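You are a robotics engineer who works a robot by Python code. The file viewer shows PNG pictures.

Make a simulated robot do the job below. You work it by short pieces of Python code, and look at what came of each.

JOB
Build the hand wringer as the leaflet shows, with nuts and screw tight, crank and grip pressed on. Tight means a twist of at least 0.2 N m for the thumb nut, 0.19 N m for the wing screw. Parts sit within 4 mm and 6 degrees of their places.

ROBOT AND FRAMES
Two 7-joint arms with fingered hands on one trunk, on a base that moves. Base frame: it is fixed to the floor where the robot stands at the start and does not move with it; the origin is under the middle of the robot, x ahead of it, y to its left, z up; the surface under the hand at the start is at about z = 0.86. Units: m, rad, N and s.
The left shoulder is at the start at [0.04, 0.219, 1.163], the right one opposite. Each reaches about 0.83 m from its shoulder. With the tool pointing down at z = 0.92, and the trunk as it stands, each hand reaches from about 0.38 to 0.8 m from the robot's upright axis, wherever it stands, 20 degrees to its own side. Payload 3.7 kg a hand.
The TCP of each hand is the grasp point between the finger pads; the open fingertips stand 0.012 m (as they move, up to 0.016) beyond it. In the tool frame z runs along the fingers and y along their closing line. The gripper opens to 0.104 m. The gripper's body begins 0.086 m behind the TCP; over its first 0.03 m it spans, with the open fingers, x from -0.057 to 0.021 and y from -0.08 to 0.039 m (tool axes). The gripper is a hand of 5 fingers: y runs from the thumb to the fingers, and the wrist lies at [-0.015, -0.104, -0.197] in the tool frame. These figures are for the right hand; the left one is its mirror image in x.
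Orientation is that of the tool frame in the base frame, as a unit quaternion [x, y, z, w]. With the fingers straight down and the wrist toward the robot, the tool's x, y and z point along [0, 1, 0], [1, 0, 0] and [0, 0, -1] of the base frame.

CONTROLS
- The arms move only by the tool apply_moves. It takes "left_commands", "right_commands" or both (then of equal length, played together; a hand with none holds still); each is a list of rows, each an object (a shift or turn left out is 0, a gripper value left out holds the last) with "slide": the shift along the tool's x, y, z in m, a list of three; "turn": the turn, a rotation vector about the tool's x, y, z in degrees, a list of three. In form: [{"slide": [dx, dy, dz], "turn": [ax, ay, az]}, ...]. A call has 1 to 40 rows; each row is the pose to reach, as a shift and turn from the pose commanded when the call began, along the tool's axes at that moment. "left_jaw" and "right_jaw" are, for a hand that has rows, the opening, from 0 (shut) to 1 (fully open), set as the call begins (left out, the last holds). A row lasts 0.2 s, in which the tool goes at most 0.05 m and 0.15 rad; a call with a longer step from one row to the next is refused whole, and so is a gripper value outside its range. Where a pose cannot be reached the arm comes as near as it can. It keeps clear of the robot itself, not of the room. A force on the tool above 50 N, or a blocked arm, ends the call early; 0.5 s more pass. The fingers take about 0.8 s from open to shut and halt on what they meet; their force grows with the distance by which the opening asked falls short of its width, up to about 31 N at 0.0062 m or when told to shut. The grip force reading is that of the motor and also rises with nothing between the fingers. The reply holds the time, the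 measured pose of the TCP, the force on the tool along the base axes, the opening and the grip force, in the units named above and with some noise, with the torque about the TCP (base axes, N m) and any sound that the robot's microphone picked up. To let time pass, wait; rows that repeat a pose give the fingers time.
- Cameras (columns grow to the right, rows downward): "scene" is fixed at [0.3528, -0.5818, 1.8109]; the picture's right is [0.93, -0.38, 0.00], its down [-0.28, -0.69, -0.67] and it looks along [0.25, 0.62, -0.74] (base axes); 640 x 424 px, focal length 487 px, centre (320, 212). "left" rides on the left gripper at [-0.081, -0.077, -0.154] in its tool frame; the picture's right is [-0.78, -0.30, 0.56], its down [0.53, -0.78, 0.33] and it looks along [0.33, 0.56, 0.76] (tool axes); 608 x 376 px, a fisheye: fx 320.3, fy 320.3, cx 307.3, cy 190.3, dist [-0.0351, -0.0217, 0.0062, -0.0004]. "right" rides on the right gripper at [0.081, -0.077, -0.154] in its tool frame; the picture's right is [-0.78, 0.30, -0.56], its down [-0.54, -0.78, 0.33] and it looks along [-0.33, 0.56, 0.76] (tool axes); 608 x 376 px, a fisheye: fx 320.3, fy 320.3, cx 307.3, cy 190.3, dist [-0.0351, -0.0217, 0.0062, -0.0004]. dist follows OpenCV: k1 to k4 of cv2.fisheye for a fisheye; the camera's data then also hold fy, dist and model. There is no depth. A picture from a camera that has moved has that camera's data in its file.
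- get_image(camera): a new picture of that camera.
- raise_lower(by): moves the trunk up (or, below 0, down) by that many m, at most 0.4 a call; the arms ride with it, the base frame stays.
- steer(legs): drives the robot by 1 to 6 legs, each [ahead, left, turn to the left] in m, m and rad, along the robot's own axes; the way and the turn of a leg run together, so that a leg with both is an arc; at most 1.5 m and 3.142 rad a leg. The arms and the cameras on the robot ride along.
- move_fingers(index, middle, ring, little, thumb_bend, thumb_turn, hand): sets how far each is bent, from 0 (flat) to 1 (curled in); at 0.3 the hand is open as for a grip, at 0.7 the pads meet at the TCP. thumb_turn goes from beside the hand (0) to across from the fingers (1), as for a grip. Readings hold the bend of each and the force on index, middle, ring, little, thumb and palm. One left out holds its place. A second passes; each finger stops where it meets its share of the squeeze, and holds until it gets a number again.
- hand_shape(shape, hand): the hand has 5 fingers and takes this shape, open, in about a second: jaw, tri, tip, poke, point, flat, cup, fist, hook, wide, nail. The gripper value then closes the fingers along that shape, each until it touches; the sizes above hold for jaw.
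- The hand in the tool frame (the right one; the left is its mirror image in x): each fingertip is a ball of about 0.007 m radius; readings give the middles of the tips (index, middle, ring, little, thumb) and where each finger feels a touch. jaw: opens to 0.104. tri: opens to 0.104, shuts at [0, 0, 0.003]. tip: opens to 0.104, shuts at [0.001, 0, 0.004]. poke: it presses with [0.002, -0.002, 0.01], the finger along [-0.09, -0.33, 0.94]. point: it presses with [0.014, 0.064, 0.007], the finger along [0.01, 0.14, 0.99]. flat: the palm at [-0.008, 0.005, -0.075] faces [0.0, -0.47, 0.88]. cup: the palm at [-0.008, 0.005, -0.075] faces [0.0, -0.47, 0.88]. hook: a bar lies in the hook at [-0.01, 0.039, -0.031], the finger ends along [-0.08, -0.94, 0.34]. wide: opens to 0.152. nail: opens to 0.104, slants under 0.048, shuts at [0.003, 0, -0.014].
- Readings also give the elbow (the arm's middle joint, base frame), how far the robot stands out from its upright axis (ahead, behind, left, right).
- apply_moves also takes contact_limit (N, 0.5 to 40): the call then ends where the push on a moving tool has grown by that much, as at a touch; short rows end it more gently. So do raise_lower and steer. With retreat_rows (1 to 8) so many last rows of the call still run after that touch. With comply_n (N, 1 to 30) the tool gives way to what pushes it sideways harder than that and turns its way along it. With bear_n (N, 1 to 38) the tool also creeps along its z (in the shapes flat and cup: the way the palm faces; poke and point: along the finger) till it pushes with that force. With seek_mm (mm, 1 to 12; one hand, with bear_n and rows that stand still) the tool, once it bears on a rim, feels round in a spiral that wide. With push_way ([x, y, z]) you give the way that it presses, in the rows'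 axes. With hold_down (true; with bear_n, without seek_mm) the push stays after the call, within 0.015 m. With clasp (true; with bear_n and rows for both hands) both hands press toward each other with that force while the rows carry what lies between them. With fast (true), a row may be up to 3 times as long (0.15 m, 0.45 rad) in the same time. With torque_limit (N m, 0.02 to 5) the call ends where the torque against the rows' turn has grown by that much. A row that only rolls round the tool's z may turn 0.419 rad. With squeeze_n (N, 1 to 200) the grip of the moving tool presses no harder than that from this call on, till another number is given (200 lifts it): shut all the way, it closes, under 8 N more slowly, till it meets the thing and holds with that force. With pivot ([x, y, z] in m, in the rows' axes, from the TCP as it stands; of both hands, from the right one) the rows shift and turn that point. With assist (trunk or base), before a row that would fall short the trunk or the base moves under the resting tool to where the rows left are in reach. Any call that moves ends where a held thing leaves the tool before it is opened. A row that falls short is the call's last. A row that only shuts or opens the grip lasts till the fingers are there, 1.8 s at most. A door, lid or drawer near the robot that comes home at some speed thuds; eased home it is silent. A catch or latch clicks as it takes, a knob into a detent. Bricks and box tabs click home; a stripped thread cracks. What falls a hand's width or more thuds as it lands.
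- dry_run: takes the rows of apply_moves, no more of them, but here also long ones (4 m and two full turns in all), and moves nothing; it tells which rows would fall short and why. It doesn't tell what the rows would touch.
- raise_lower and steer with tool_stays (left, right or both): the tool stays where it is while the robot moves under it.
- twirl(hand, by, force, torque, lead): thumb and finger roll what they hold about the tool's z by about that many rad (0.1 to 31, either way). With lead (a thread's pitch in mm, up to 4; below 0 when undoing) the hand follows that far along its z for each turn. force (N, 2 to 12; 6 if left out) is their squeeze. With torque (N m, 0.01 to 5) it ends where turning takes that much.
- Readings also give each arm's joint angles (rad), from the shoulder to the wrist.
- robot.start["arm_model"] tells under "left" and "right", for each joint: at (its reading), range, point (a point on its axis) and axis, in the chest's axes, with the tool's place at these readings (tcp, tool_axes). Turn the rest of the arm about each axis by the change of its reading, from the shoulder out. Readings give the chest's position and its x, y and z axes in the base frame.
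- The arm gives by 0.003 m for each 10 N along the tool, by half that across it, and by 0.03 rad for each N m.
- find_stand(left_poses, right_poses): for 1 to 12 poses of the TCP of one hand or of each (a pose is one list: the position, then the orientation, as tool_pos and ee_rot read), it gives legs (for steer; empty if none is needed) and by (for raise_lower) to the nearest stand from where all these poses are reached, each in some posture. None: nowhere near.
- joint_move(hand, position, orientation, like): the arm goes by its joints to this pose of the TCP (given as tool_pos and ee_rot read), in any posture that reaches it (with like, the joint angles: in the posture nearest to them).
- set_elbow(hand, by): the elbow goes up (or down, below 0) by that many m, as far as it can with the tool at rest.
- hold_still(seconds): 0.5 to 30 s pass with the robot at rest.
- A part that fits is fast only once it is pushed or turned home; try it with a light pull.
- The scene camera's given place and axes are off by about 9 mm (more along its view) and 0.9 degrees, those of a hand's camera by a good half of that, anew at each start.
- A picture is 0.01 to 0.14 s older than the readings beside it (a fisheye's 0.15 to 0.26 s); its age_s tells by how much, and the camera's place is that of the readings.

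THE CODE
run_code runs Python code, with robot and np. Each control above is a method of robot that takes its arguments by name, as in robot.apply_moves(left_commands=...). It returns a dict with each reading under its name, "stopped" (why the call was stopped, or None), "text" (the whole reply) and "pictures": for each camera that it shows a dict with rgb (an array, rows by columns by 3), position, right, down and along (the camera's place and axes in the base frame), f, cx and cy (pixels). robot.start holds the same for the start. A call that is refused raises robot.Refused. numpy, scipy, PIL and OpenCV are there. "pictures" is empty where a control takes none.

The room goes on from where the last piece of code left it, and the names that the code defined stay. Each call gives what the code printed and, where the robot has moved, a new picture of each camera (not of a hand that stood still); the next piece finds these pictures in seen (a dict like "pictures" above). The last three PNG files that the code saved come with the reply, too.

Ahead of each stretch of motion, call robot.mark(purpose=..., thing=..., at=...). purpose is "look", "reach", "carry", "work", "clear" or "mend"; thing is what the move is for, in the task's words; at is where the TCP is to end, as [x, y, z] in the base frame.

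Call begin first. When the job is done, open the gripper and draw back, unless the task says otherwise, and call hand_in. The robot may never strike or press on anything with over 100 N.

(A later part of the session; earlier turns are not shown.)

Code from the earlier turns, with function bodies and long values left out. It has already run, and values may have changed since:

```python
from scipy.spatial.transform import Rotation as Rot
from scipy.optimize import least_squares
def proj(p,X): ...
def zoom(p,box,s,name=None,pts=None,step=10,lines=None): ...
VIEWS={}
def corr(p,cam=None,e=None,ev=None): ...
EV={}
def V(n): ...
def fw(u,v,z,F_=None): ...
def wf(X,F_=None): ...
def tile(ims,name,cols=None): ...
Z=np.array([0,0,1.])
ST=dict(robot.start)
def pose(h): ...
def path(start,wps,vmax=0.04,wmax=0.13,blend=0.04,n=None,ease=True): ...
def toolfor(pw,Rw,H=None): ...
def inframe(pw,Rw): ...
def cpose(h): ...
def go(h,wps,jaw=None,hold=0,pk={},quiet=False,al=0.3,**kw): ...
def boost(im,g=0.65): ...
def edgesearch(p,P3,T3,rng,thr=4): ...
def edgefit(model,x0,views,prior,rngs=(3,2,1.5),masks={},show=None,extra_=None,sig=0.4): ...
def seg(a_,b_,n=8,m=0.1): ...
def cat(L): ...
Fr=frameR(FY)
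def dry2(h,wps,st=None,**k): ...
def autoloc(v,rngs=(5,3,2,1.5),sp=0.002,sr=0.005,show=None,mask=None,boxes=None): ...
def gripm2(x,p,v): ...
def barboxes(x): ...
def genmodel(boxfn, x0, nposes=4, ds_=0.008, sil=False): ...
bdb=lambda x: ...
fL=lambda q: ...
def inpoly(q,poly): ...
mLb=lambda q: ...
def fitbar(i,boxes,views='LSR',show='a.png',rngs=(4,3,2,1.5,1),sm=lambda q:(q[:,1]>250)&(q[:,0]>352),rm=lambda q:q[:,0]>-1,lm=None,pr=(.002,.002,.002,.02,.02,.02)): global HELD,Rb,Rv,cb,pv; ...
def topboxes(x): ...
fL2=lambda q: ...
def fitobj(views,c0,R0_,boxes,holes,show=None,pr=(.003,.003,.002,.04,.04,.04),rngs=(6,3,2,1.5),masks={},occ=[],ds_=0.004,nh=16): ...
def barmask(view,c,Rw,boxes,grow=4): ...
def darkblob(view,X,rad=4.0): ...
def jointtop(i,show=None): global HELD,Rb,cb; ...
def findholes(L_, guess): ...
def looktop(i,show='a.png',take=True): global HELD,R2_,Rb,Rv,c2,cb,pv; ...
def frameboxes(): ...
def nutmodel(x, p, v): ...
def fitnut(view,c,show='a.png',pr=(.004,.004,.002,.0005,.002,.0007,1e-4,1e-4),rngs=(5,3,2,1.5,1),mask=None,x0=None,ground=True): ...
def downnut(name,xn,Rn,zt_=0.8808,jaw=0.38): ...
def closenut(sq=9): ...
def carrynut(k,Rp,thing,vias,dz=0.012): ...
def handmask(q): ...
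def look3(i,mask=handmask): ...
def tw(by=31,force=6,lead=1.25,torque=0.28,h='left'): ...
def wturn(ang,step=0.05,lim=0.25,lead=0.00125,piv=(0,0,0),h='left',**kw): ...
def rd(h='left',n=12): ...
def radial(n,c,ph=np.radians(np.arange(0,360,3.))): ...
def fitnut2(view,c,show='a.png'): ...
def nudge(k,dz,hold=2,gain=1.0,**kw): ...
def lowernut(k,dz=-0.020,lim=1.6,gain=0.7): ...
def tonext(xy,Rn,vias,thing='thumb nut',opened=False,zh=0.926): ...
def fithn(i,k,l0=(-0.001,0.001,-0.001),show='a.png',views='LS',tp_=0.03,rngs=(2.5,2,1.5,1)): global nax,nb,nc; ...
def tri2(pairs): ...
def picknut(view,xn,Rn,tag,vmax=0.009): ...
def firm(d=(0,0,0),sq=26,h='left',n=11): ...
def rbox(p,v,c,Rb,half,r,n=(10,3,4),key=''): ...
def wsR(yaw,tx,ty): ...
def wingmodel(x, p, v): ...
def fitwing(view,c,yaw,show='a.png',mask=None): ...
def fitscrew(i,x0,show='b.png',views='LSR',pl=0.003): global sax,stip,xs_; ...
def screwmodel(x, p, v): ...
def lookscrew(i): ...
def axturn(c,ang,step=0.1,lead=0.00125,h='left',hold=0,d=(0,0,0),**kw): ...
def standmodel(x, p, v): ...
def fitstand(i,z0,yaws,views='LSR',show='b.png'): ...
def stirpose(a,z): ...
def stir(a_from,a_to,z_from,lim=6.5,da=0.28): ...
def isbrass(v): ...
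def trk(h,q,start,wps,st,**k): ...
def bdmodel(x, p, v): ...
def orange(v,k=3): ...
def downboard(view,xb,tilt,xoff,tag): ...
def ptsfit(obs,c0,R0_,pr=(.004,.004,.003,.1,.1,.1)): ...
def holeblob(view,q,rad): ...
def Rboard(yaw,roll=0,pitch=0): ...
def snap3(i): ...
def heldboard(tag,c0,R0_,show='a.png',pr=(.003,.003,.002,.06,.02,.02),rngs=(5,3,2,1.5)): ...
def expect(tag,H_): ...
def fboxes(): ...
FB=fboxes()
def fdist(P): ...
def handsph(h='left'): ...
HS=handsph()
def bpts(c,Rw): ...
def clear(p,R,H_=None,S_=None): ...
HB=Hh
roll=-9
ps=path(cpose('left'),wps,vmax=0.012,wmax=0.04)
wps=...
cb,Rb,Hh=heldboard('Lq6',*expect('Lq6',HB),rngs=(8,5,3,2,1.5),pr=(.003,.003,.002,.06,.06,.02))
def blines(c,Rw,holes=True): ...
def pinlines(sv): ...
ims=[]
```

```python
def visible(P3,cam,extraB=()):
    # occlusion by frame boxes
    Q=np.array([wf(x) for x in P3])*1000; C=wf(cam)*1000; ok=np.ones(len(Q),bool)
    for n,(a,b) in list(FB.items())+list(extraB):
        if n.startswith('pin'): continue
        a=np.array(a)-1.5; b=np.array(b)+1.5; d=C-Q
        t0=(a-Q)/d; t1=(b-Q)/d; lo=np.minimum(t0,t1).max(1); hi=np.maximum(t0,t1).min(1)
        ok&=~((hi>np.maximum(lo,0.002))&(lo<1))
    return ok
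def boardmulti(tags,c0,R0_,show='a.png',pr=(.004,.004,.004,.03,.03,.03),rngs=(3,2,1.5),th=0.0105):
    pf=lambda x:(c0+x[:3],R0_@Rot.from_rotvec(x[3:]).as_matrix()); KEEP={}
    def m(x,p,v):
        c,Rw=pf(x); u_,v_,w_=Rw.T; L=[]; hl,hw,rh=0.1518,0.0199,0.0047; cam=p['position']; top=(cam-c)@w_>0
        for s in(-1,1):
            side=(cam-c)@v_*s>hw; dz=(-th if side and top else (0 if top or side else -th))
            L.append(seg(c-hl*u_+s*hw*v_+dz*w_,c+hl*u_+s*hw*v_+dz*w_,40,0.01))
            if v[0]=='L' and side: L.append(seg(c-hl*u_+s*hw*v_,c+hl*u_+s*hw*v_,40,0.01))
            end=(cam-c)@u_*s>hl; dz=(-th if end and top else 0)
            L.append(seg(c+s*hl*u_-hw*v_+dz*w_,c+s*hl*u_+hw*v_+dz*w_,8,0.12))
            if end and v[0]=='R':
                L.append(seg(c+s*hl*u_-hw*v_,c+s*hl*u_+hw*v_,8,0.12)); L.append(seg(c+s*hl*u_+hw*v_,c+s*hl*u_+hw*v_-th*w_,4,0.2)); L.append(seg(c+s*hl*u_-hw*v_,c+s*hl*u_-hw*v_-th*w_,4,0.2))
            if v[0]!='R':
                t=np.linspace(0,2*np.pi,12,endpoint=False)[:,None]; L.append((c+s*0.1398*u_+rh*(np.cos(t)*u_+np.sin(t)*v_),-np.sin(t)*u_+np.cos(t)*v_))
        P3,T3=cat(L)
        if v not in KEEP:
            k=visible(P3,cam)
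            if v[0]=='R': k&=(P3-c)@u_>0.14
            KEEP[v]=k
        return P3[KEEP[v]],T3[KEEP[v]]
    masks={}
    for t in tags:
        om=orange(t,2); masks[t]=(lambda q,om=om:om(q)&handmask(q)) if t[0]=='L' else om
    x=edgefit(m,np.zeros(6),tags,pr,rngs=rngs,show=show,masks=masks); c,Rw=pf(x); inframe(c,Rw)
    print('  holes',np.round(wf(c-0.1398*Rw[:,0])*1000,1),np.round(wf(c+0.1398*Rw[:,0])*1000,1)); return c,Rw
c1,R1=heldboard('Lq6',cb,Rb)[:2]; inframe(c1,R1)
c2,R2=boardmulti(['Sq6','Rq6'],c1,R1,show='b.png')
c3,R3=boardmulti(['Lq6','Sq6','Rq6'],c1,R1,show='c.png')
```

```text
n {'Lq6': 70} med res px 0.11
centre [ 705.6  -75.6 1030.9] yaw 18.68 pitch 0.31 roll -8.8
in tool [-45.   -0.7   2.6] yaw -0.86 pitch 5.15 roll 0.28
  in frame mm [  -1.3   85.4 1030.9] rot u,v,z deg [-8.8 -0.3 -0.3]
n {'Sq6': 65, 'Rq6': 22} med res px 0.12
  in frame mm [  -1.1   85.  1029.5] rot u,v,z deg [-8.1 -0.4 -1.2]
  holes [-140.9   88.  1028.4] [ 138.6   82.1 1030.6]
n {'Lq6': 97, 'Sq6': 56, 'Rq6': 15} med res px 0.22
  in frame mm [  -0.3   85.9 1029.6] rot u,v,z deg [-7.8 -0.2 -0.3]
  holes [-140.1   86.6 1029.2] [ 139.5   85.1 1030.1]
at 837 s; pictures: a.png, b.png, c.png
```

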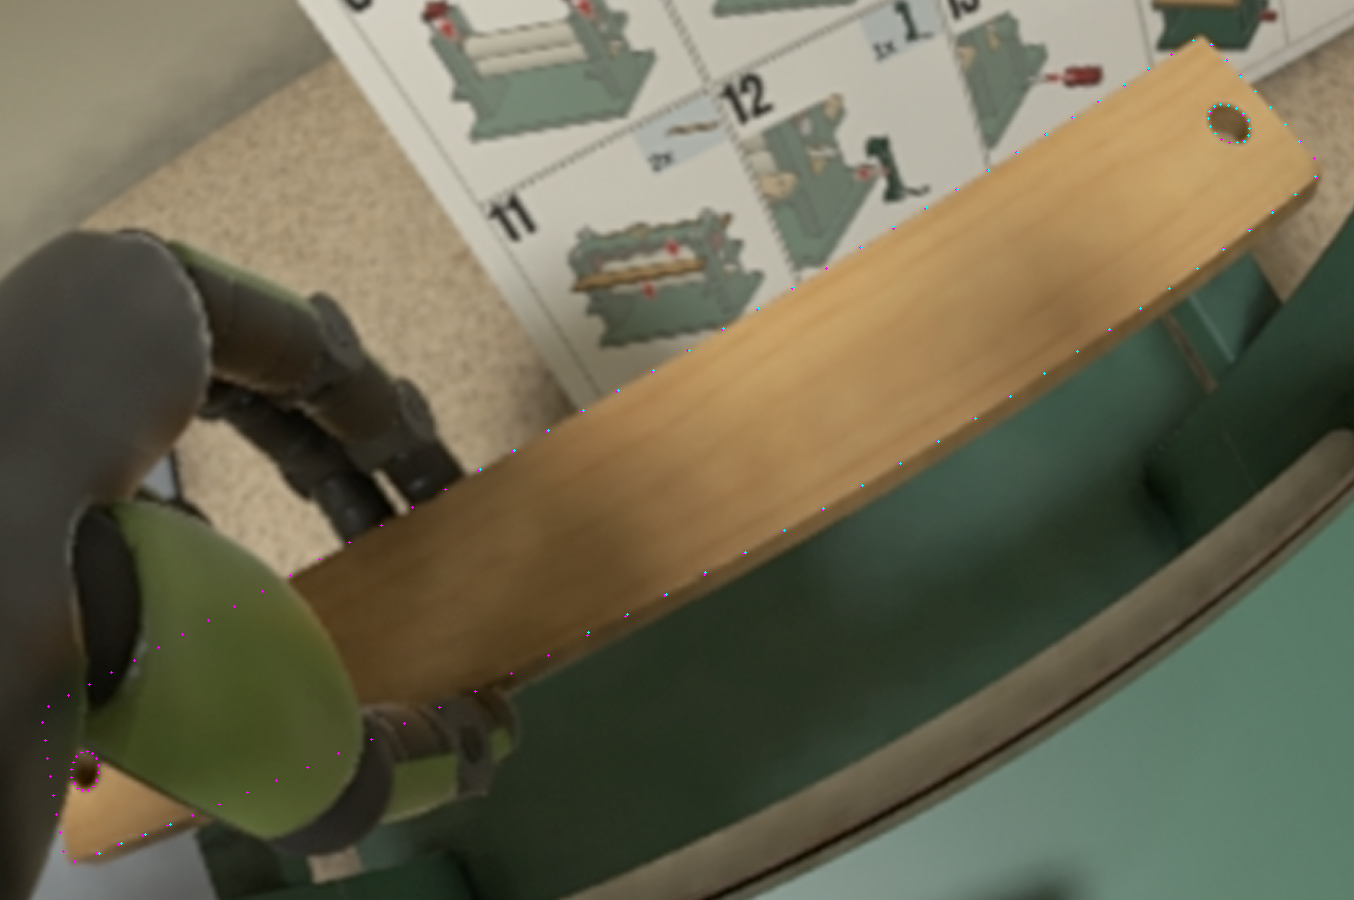

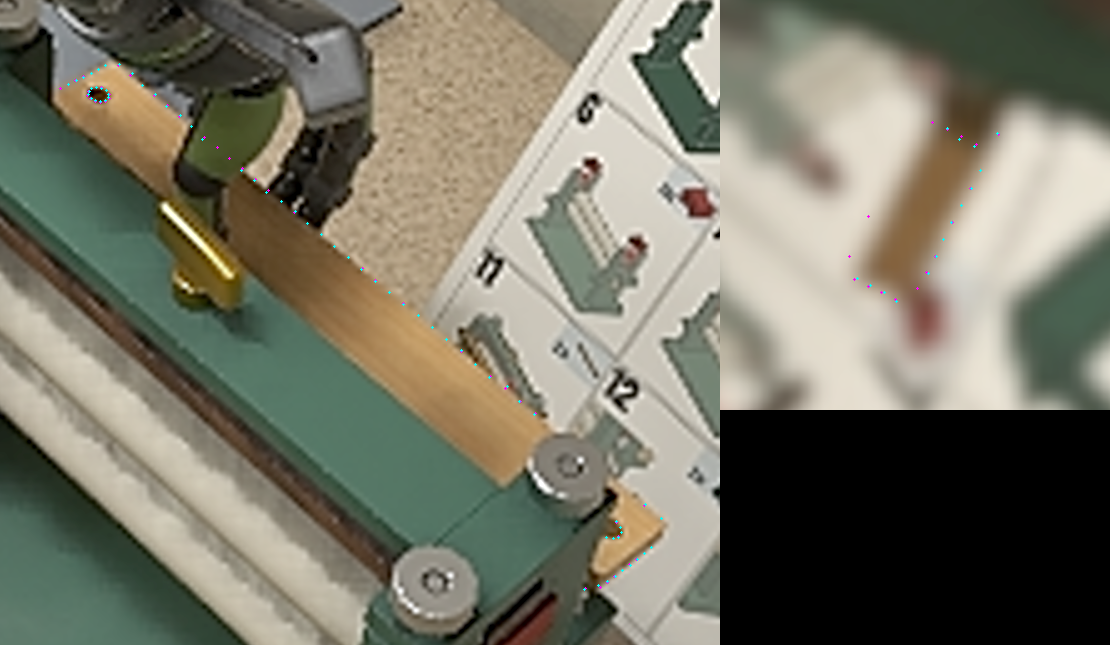

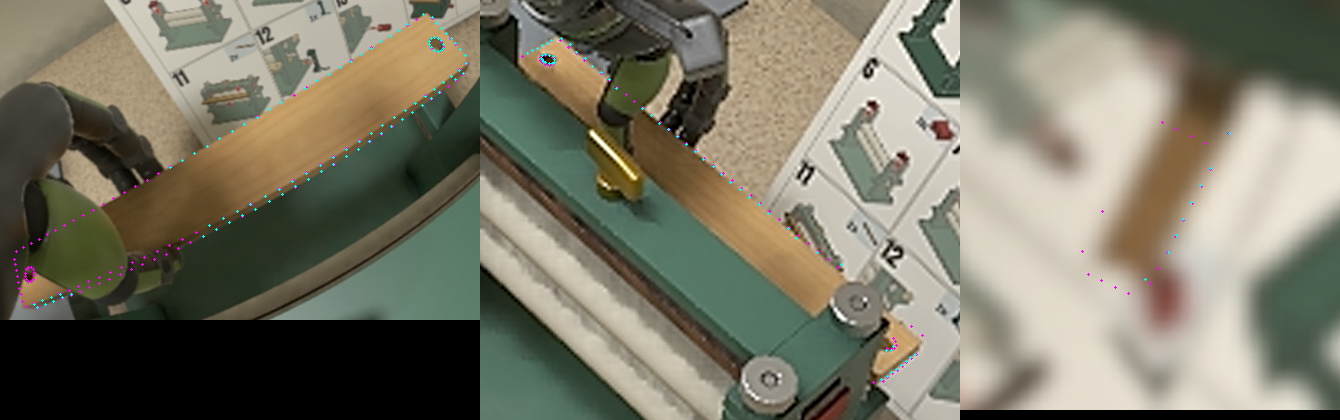

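```python
ce=fw(-0.0010,0.0853,1.0298); Re=Rboard(19-1.0,-8.2,0.35)
def moveobj(h,ce,Re,ct,Rt,base=None):
    p,R=base or pose(h); dR=Rt@Re.T
    return ct+dR@(p-ce),dR@R
w=moveobj('left',ce,Re,fw(0,0.0730,1.0125),Rboard(19,-8,0))
print(np.round(wf(w[0])*1000,1),clear(*w),dry2('left',[w],vmax=0.006))
robot.mark(purpose='carry',thing='board',at=[float(a) for a in w[0]])
r=go('left',[w],pk=dict(vmax=0.005),hold=3,al=0,contact_limit=2)
snap3('q7'); EV['Rq7']=EV['Rq6'].copy()
cb,Rb,Hh=heldboard('Lq7',*expect('Lq7',Hh),rngs=(5,3,2,1.5),pr=(.003,.003,.002,.06,.06,.02)); inframe(cb,Rb)
c2,R2=boardmulti(['Sq7','Rq7'],fw(0,0.0730,1.0125),Rboard(19,-8,0),show='b.png',th=0.009)
```

```text
[ -44.9   73.2 1010.9] hand [(8.8, 'up', 15), (11.8, 'top', 18)] every row is in reach
  >> left_mean force: [0.57, -0.5, -0.66] | left_touch: [[-0.0098, 0.0192, 0.0038], [0.0087, 0.0194, 0.004], -, -, [-0.0003, -0.0211, 0.0033]] | right_mean force: [0.14, 0.39, 0.01] | left joints allow a turn about the tool's z of: [2.269, -1.222]
left t 839.5 p [0.6789, -0.038, 1.0114] F [0.6, -0.1, -0.8] M [0.04, 0.05, -0.02] w 0.0314 ff [10.8, 11.5, 0.0, 0.1, 21.6, 0.0] q [1.894, 0.281, -1.824, 1.471, 1.389, -1.347, 1.6]
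  err mm [-1.   0.4  0.5] deg [-0.11  0.27  0.12]
n {'Lq7': 68} med res px 0.12
centre [ 695.1  -79.6 1011.9] yaw 19.11 pitch -0.13 roll -8.44
in tool [-45.2  -0.4   3. ] yaw -0.77 pitch 5.27 roll 0.28
  in frame mm [  -0.9   74.1 1011.9] rot u,v,z deg [-8.4  0.1  0.1]
n {'Sq7': 33, 'Rq7': 24} med res px 0.2
  in frame mm [  -0.4   70.5 1012.7] rot u,v,z deg [-9.1  0.6  0.2]
  holes [-140.2   70.2 1014.1] [ 139.4   70.8 1011.2]
at 840 s; pictures: scene, left, a.png, b.png
```

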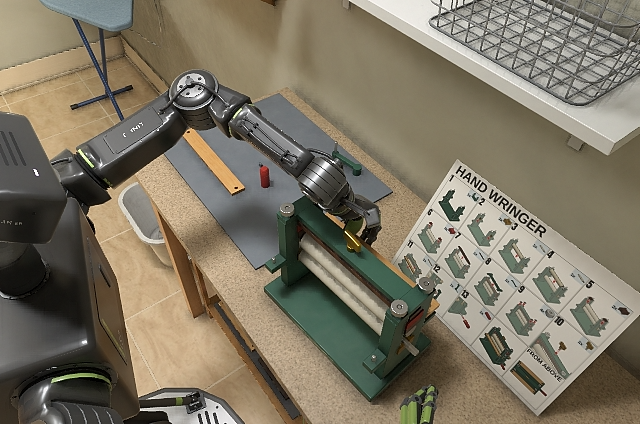

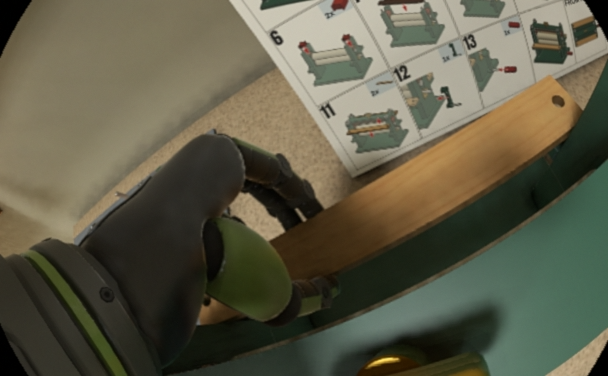

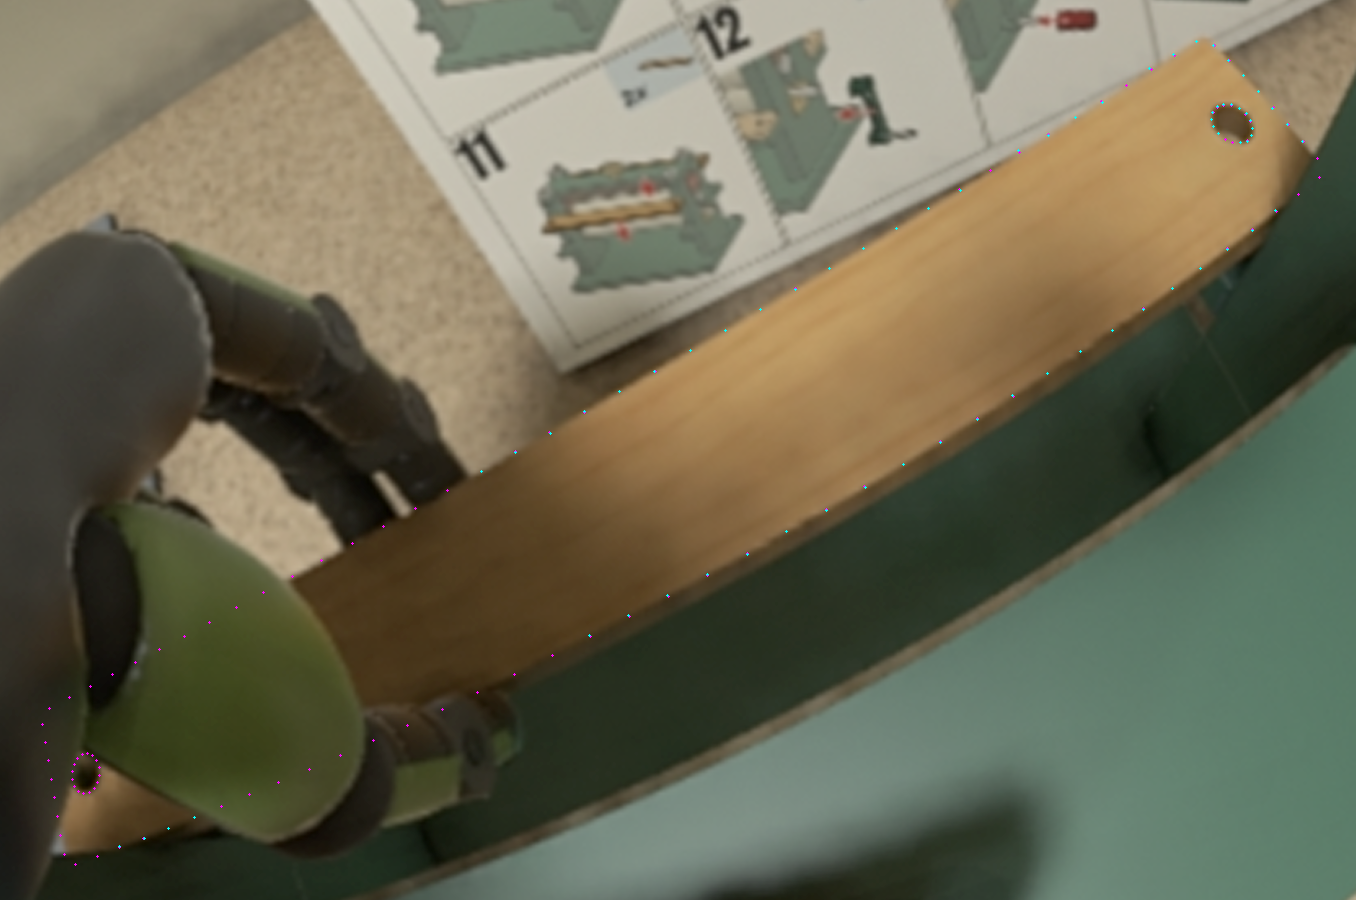

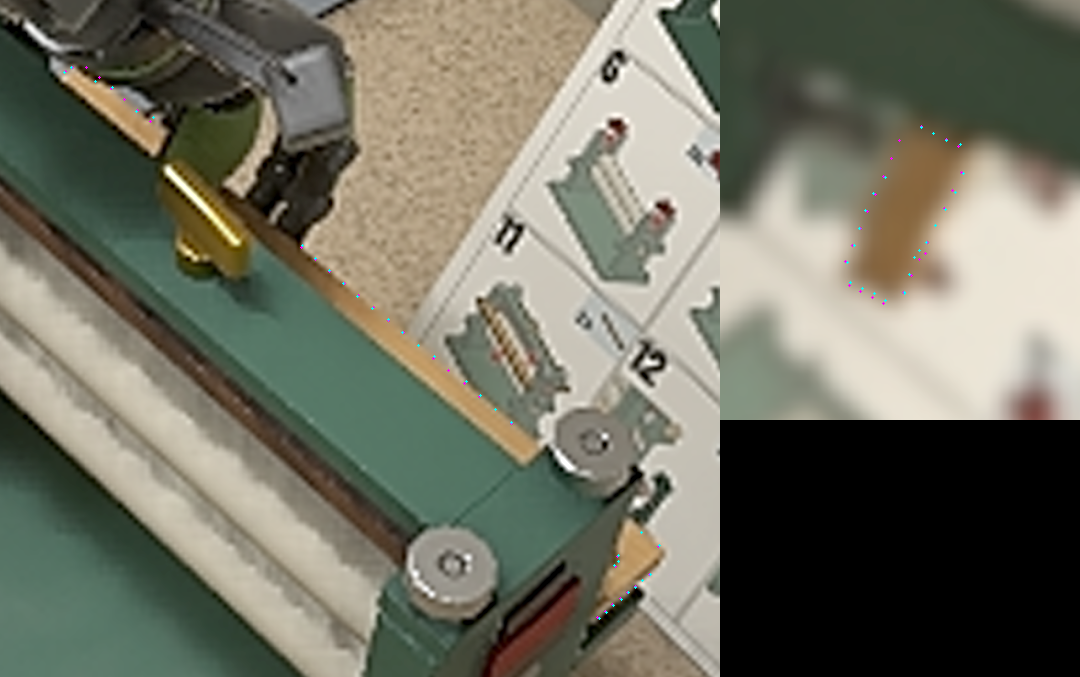

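```python
def postlines(sv):
    L=[]
    for s in(-1,1):
        for a in(0.128,0.1516): L.append((fw(s*a,sv*0.0482,0.93),fw(s*a,sv*0.0482,1.095)))
    L.append((fw(-0.128,sv*0.02,1.107),fw(0,sv*0.02,1.107))); L.append((fw(0,sv*0.02,1.107),fw(0.128,sv*0.02,1.107)))
    return L
ims=[]
for n,bx,s in(('Lq7',(510,70,608,200),6),('Lq7',(170,270,340,376),4.5)):
    vv=dict(V(n)); vv['rgb']=boost(vv['rgb'],0.45)
    ims.append(zoom(vv,bx,s,lines=blines(cb,Rb)[:4]+pinlines(1)+postlines(1)))
tile(ims,'a.png')
ims=[]
for n,bx,s in(('Lq7',(510,70,608,200),6),('Lq7',(170,270,340,376),4.5)):
    vv=dict(V(n)); vv['rgb']=boost(vv['rgb'],0.45)
    ims.append(zoom(vv,bx,s))
tile(ims,'b.png')
```

```text
at 840 s; pictures: a.png, b.png
```

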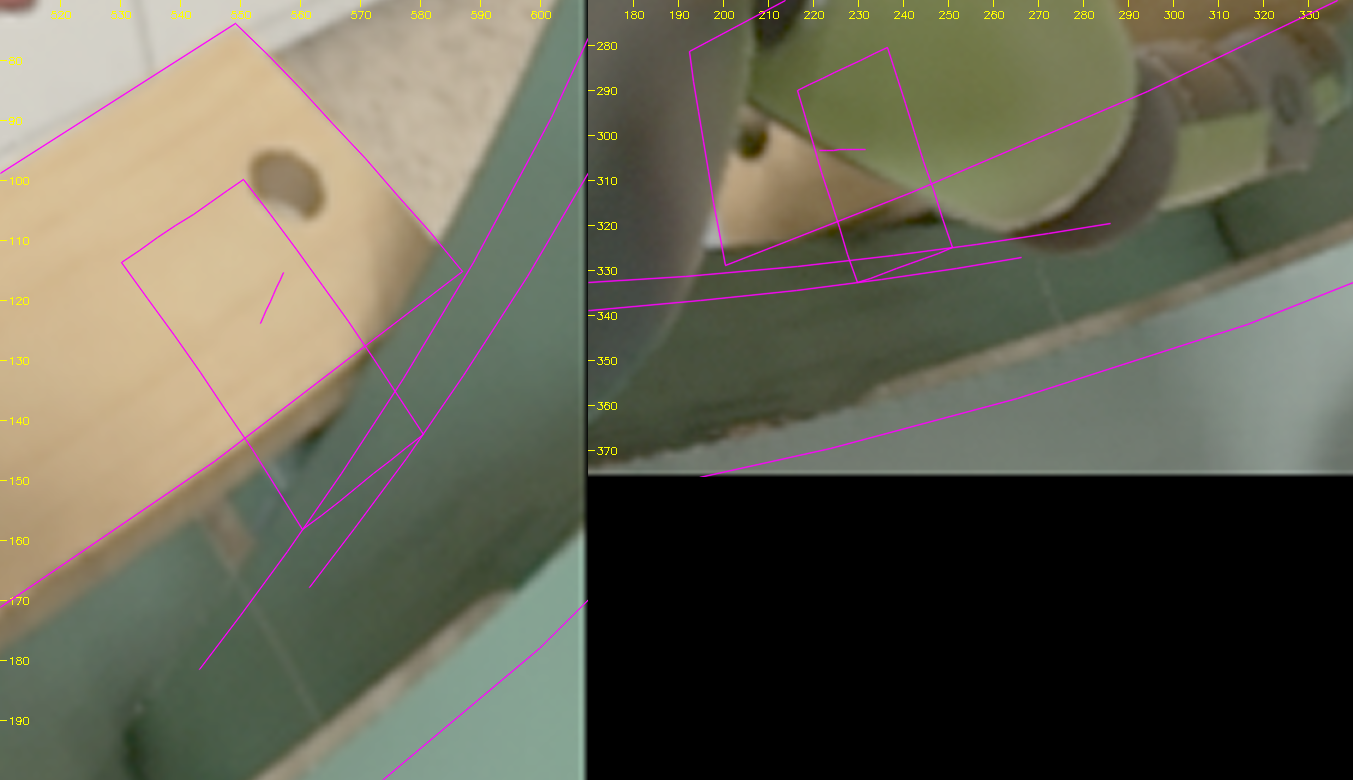

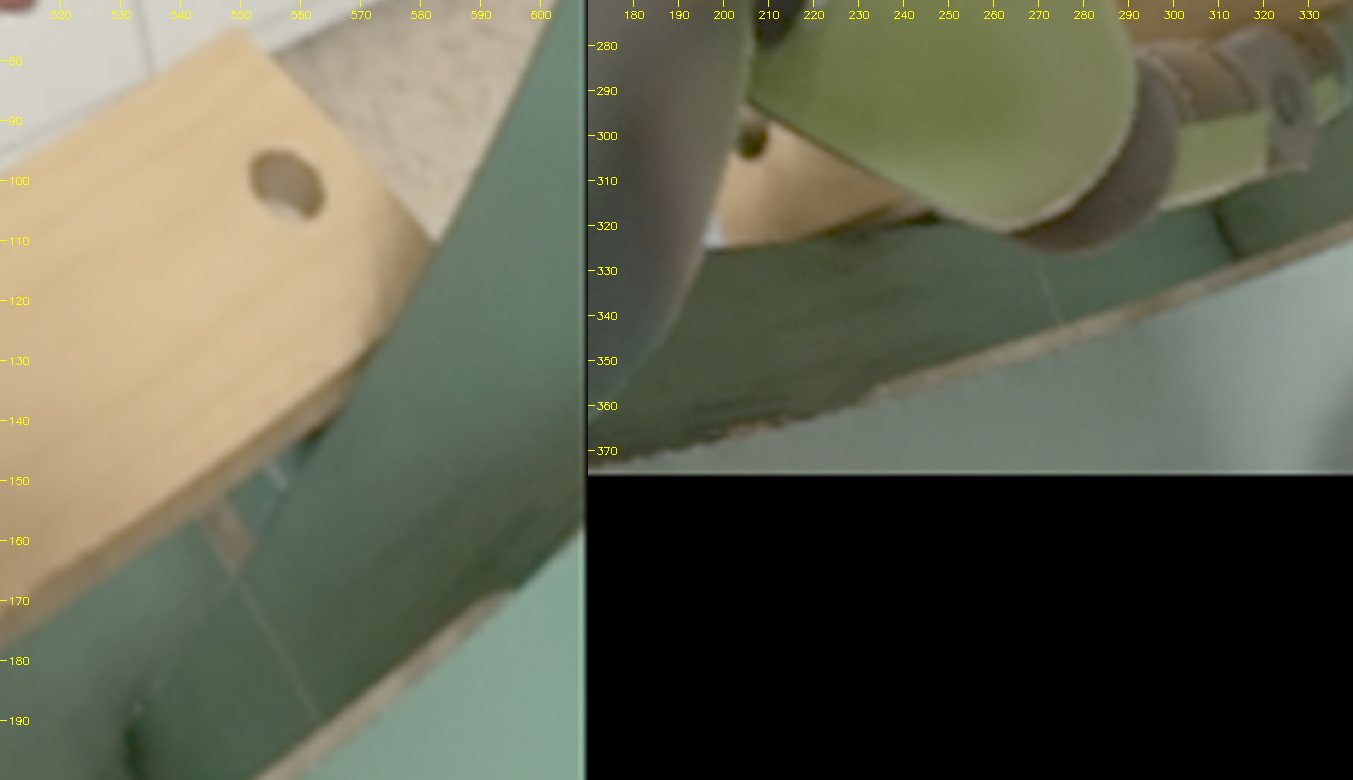

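```python
def locfar(tag,sv=1,x0=None,rngs=(9,5,3,2),show='b.png'):
    L=[seg(fw(0.128,sv*0.048,1.03),fw(0.128,sv*0.048,1.085),20,0.01),seg(fw(-0.128,sv*0.048,1.012),fw(-0.128,sv*0.048,1.034),14,0.01)]
    P3,T3=cat(L); x=np.zeros(6) if x0 is None else x0.copy()
    for rng in rngs:
        p=corr(VIEWS[tag],ev=x); q,n,ok=edgesearch(p,P3,T3,rng,thr=3); ok&=handmask(q)
        def res(y): return np.concatenate([((proj(corr(VIEWS[tag],ev=y),P3[ok])-q[ok])*n[ok]).sum(1)/0.7,y[:3]/0.003,y[3:]/0.004])
        s=least_squares(res,x,loss='cauchy',f_scale=1.0,x_scale=0.002); x=s.x
    EV[tag]=x; print(ok.sum(),np.round(x[:3]*1000,1),np.round(np.degrees(x[3:]),2),np.round(s.fun[:-6]*0.7,1))
locfar('Lq7')
autoloc('Lq7',rngs=(3,2,1.5),mask=handmask,show='b.png',sp=0.003,sr=0.004)
c1,R1,Hh=heldboard('Lq7',*expect('Lq7',Hh),rngs=(3,2,1.5),pr=(.003,.003,.002,.06,.06,.02)); inframe(c1,R1)
c3,R3=boardmulti(['Lq7','Sq7','Rq7'],c1,R1,show='c.png',th=0.009)
```

```text
30 [-4.  -0.9 -0. ] [-0.06  0.13 -0.01] [ 0.2  0.4  0.5  0.3  0.3 -0.2 -0.2 -0.2 -0.2 -0.  -0.1 -0.1 -0.1 -0.  -0.  -0.1  0.1 -0.1 -0.  -0.  -1.5 -1.1 -0.7 -0.   0.2  0.2  0.1  0.2  0.2  0.1]
Lq7 n 18 EV mm [-3.  -3.3  0. ] deg [ 0.07 -0.04 -0.  ] med px 0.16
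n {'Lq7': 68} med res px 0.12
centre [ 692.3  -82.8 1011.9] yaw 19.11 pitch -0.16 roll -8.32
in tool [-45.2  -0.3   3.1] yaw -0.78 pitch 5.25 roll 0.23
  in frame mm [   1.1   70.5 1011.9] rot u,v,z deg [-8.3  0.2  0.1]
n {'Lq7': 82, 'Sq7': 29, 'Rq7': 22} med res px 0.17
  in frame mm [   0.6   70.  1013.4] rot u,v,z deg [-9.   0.6  0.3]
  holes [-139.1   69.5 1015. ] [ 140.4   70.6 1011.9]
at 840 s; pictures: b.png, a.png, c.png
```

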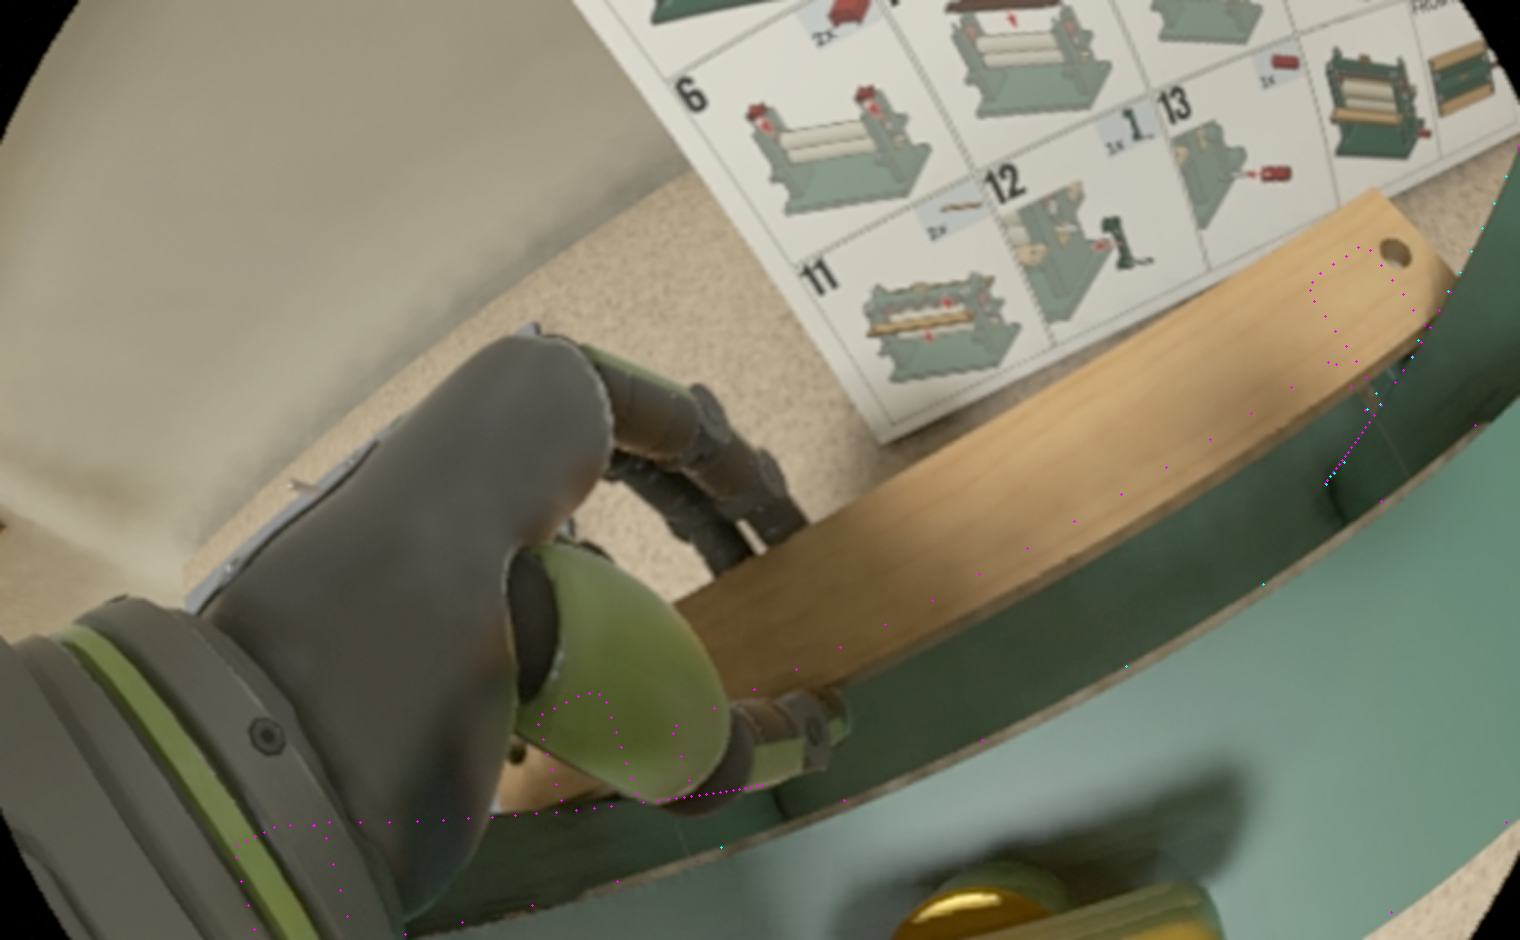

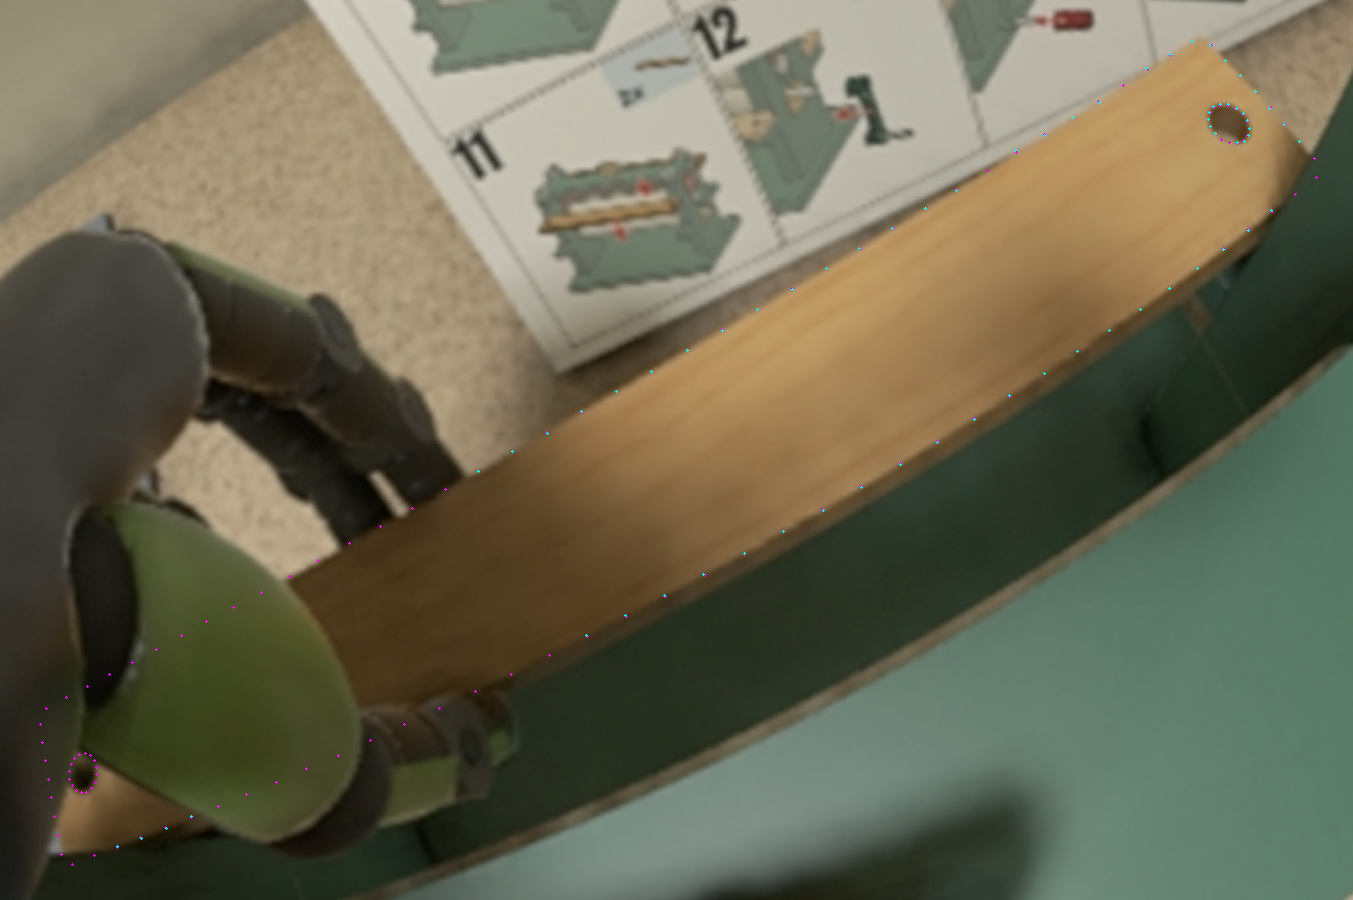

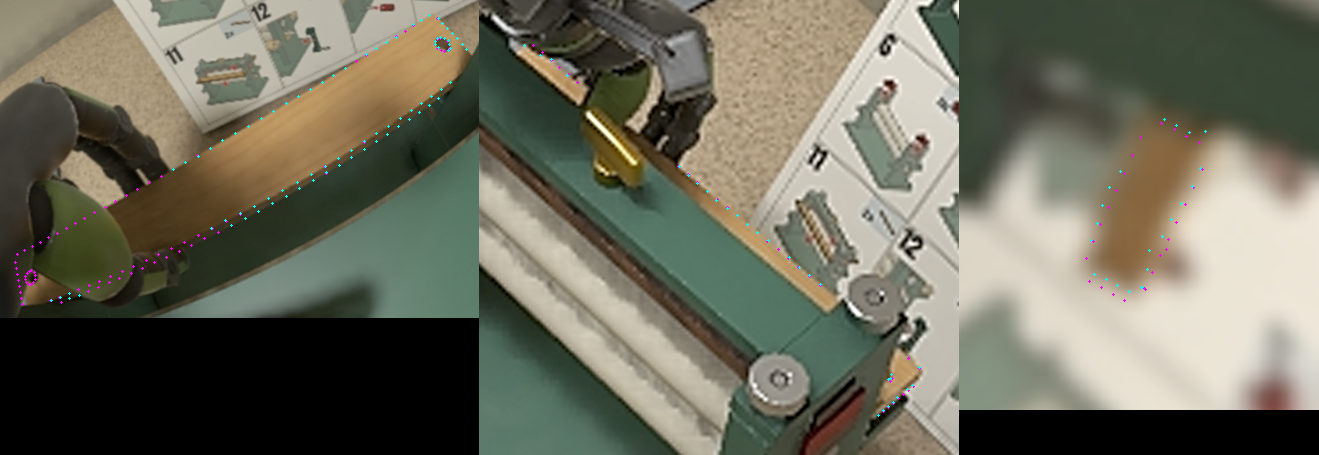

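```python
p,R=cpose('left'); uu,vv_=Fr[:,0],Fr[:,1]
w=(p+0.0016*vv_-0.0035*Z,R)
robot.mark(purpose='carry',thing='board',at=[float(a) for a in w[0]-0.009*Z])
r=go('left',[w],pk=dict(vmax=0.003),hold=3,al=0,contact_limit=2)
def chk(i,sv=1,ev=None):
    global c1,R1,Hh
    snap3(i); EV['R'+i]=EV['Rq6'].copy()
    locfar('L'+i,sv)
    c1,R1,Hh=heldboard('L'+i,*expect('L'+i,Hh),rngs=(4,3,2,1.5),pr=(.003,.003,.002,.06,.06,.02)); inframe(c1,R1)
    return boardmulti(['S'+i,'R'+i],c1,R1,show='b.png',th=0.009)
c2,R2=chk('q8')
```

```text
>> left_mean force: [-0.27, 0.16, -0.76] | left_touch: [[-0.0093, 0.0193, 0.0038], [0.0084, 0.019, 0.0029], -, -, [-0.0001, -0.0211, 0.003]] | right_mean force: [0.02, -0.25, 0.13] | left joints allow a turn about the tool's z of: [2.269, -1.222]
left t 840.7 p [0.6801, -0.0373, 1.0072] F [-0.2, 0.1, -0.5] M [0.04, 0.0, -0.02] w 0.0315 ff [10.4, 11.3, 0.1, 0.1, 21.9, 0.1] q [1.885, 0.281, -1.826, 1.468, 1.382, -1.34, 1.599]
  err mm [-1.3  0.6 -0.2] deg [-0.12  0.27  0.06]
26 [-3.9 -0.7 -0. ] [-0.03  0.09 -0.  ] [ 0.8  0.7 -0.  -0.1 -0.  -0.  -0.2 -0.1 -0.1 -0.1 -0.1 -0.  -0.   0.  -0.   0.   0.  -1.6 -1.2 -0.6 -0.3  0.1  0.3  0.3  0.2  0.4]
n {'Lq8': 72} med res px 0.08
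centre [ 692.   -79.8 1007.4] yaw 19.45 pitch -1.18 roll -8.51
in tool [-45.4  -0.2   3.4] yaw -0.2 pitch 6.19 roll 0.2
  in frame mm [  -1.8   71.2 1007.4] rot u,v,z deg [-8.5  1.1  0.6]
n {'Sq8': 26, 'Rq8': 20} med res px 0.15
  in frame mm [  -0.7   72.5 1006.7] rot u,v,z deg [-8.3  1.3  0.8]
  holes [-140.4   70.8 1010. ] [ 139.1   74.1 1003.4]
at 841 s; pictures: scene, left, a.png, b.png
```

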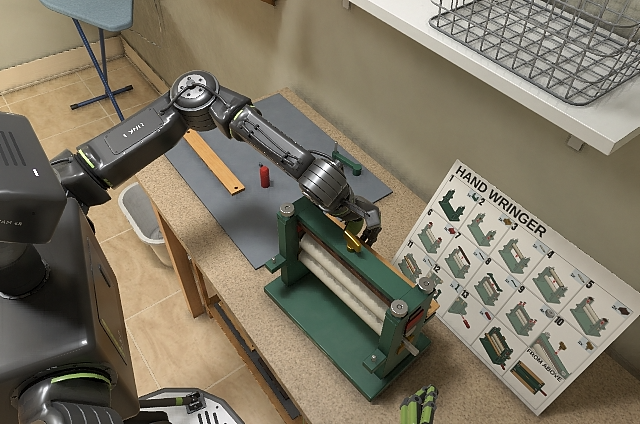

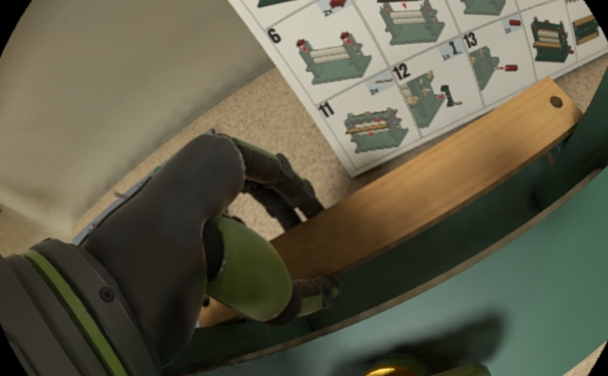

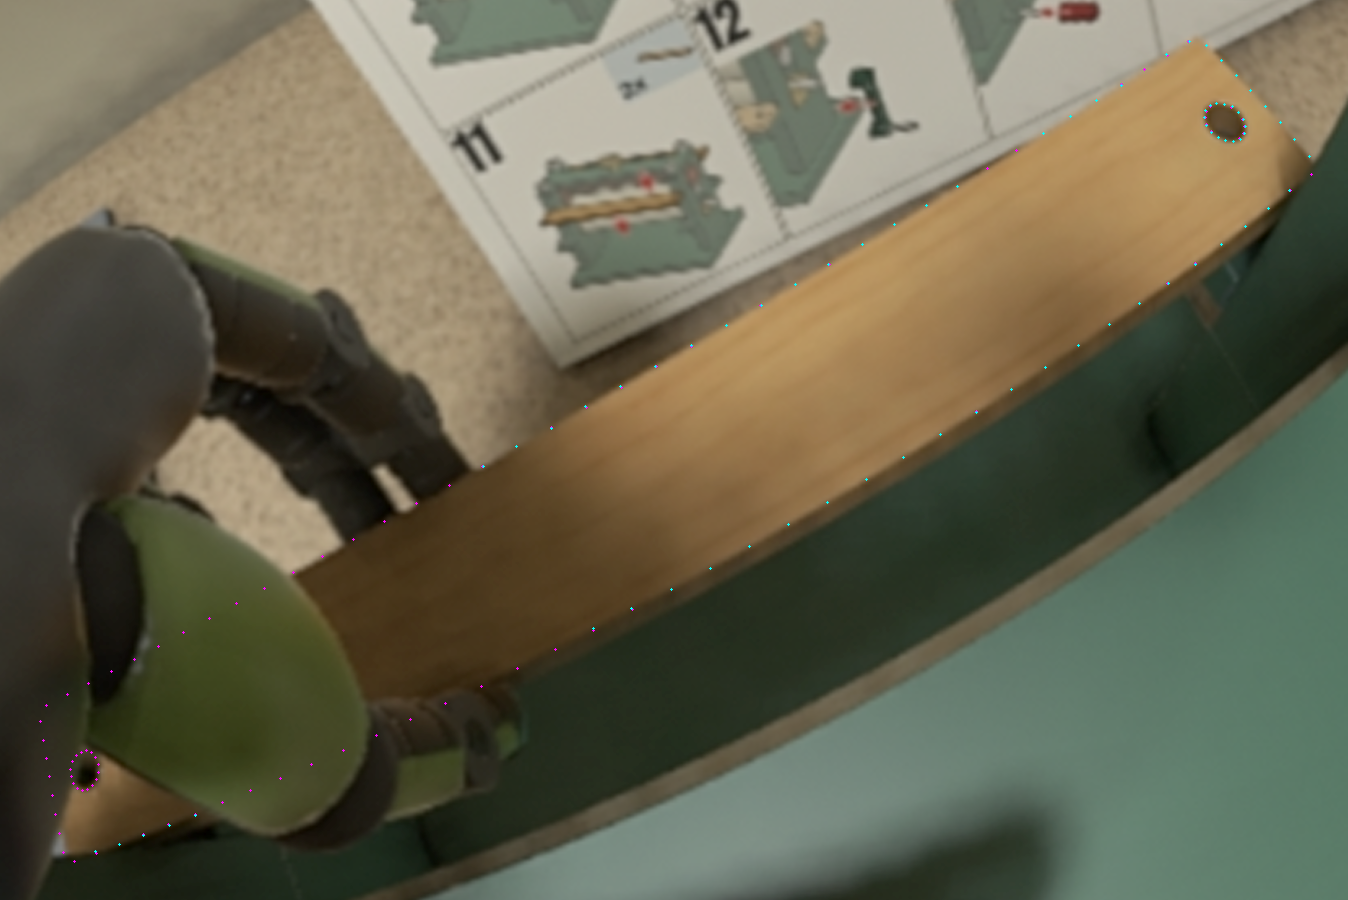

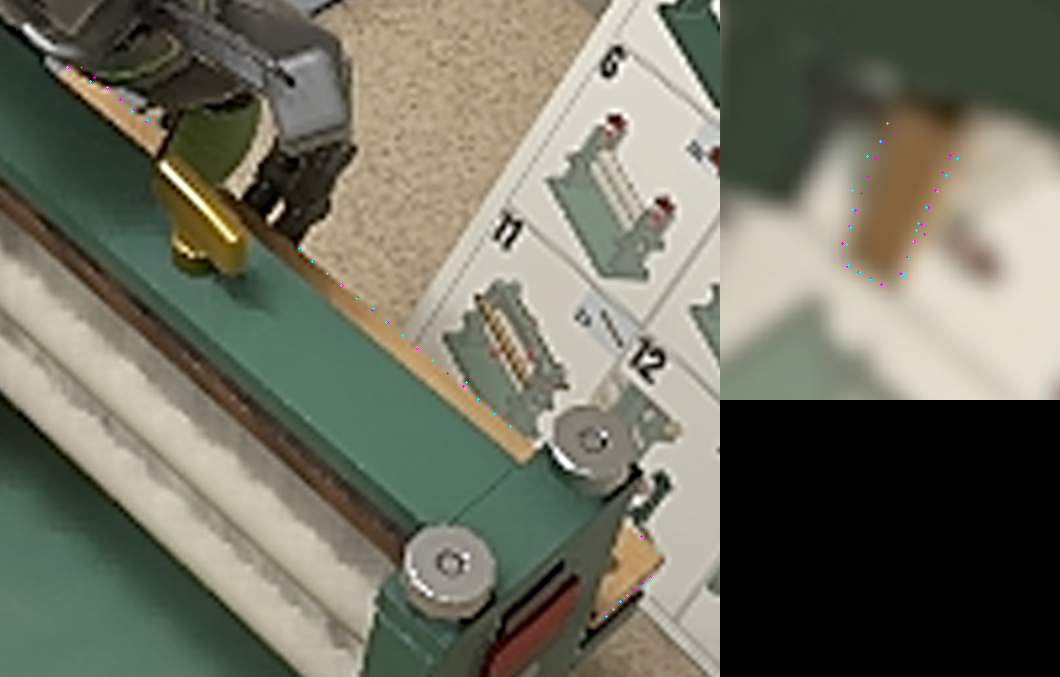

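```python
p,R=cpose('left'); pm,Rm=pose('left')
piv=pm+(fw(0.1398,0.072,1.004)-fw(-0.046,0.0715,1.006))
def about(p,R,piv,rv,d=np.zeros(3)):
    D=Rot.from_rotvec(np.radians(rv)).as_matrix(); return piv+D@(p-piv)+d,D@R
w1=about(p,R,piv,-0.45*Z,0.0006*uu-0.0003*vv_)
w2=about(*w1,piv,-0.9*vv_,-0.003*Z)
print((w1[0]-p)@Fr*1000,(w2[0]-p)@Fr*1000)
robot.mark(purpose='carry',thing='board',at=[float(a) for a in w2[0]])
r=go('left',[w1,w2],pk=dict(vmax=0.0016,blend=0),hold=3,al=0,contact_limit=2.5)
c2,R2=chk('q9')
```

```text
[0.6097 1.1518 0.    ] [ 0.5983  1.1518 -5.8943]
  >> left_mean force: [-0.74, 0.64, -0.52] | left_touch: [[-0.0089, 0.0196, 0.004], [0.0085, 0.0184, 0.0031], -, -, [0.0004, -0.0219, 0.0033]] | right_mean force: [-0.02, 0.37, 0.0] | left joints allow a turn about the tool's z of: [2.269, -1.222]
left t 842.7 p [0.6821, -0.0374, 1.0017] F [-0.5, 0.2, -0.4] M [0.01, 0.0, -0.04] w 0.0314 ff [10.3, 11.2, 0.1, 0.1, 21.8, 0.0] q [1.873, 0.288, -1.827, 1.477, 1.363, -1.319, 1.602]
  err mm [-0.5  0.7  0.2] deg [ 0.15 -0.07 -0.09]
23 [-4.8  1.6 -0. ] [-0.    0.05  0.12] [ 0.5 -0.1  0.1  0.1 -0.  -0.  -0.1 -0.1 -0.  -0.  -0.   0.  -0.   0.  -0.  -0.1  1.8  0.1 -0.1 -0.2 -0.2 -1.3  1.3]
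n {'Lq9': 72} med res px 0.13
centre [ 692.3  -78.5 1004.4] yaw 18.82 pitch -0.39 roll -7.89
in tool [-45.3  -0.2   3.5] yaw -0.29 pitch 6.22 roll 0.0
  in frame mm [  -2.9   71.9 1004.4] rot u,v,z deg [-7.9  0.4 -0.1]
n {'Sq9': 25, 'Rq9': 19} med res px 0.13
  in frame mm [  -0.1   73.4 1003.2] rot u,v,z deg [-8.3  0.8  0.2]
  holes [-139.9   73.1 1005.2] [ 139.7   73.7 1001.3]
at 843 s; pictures: scene, left, a.png, b.png
```

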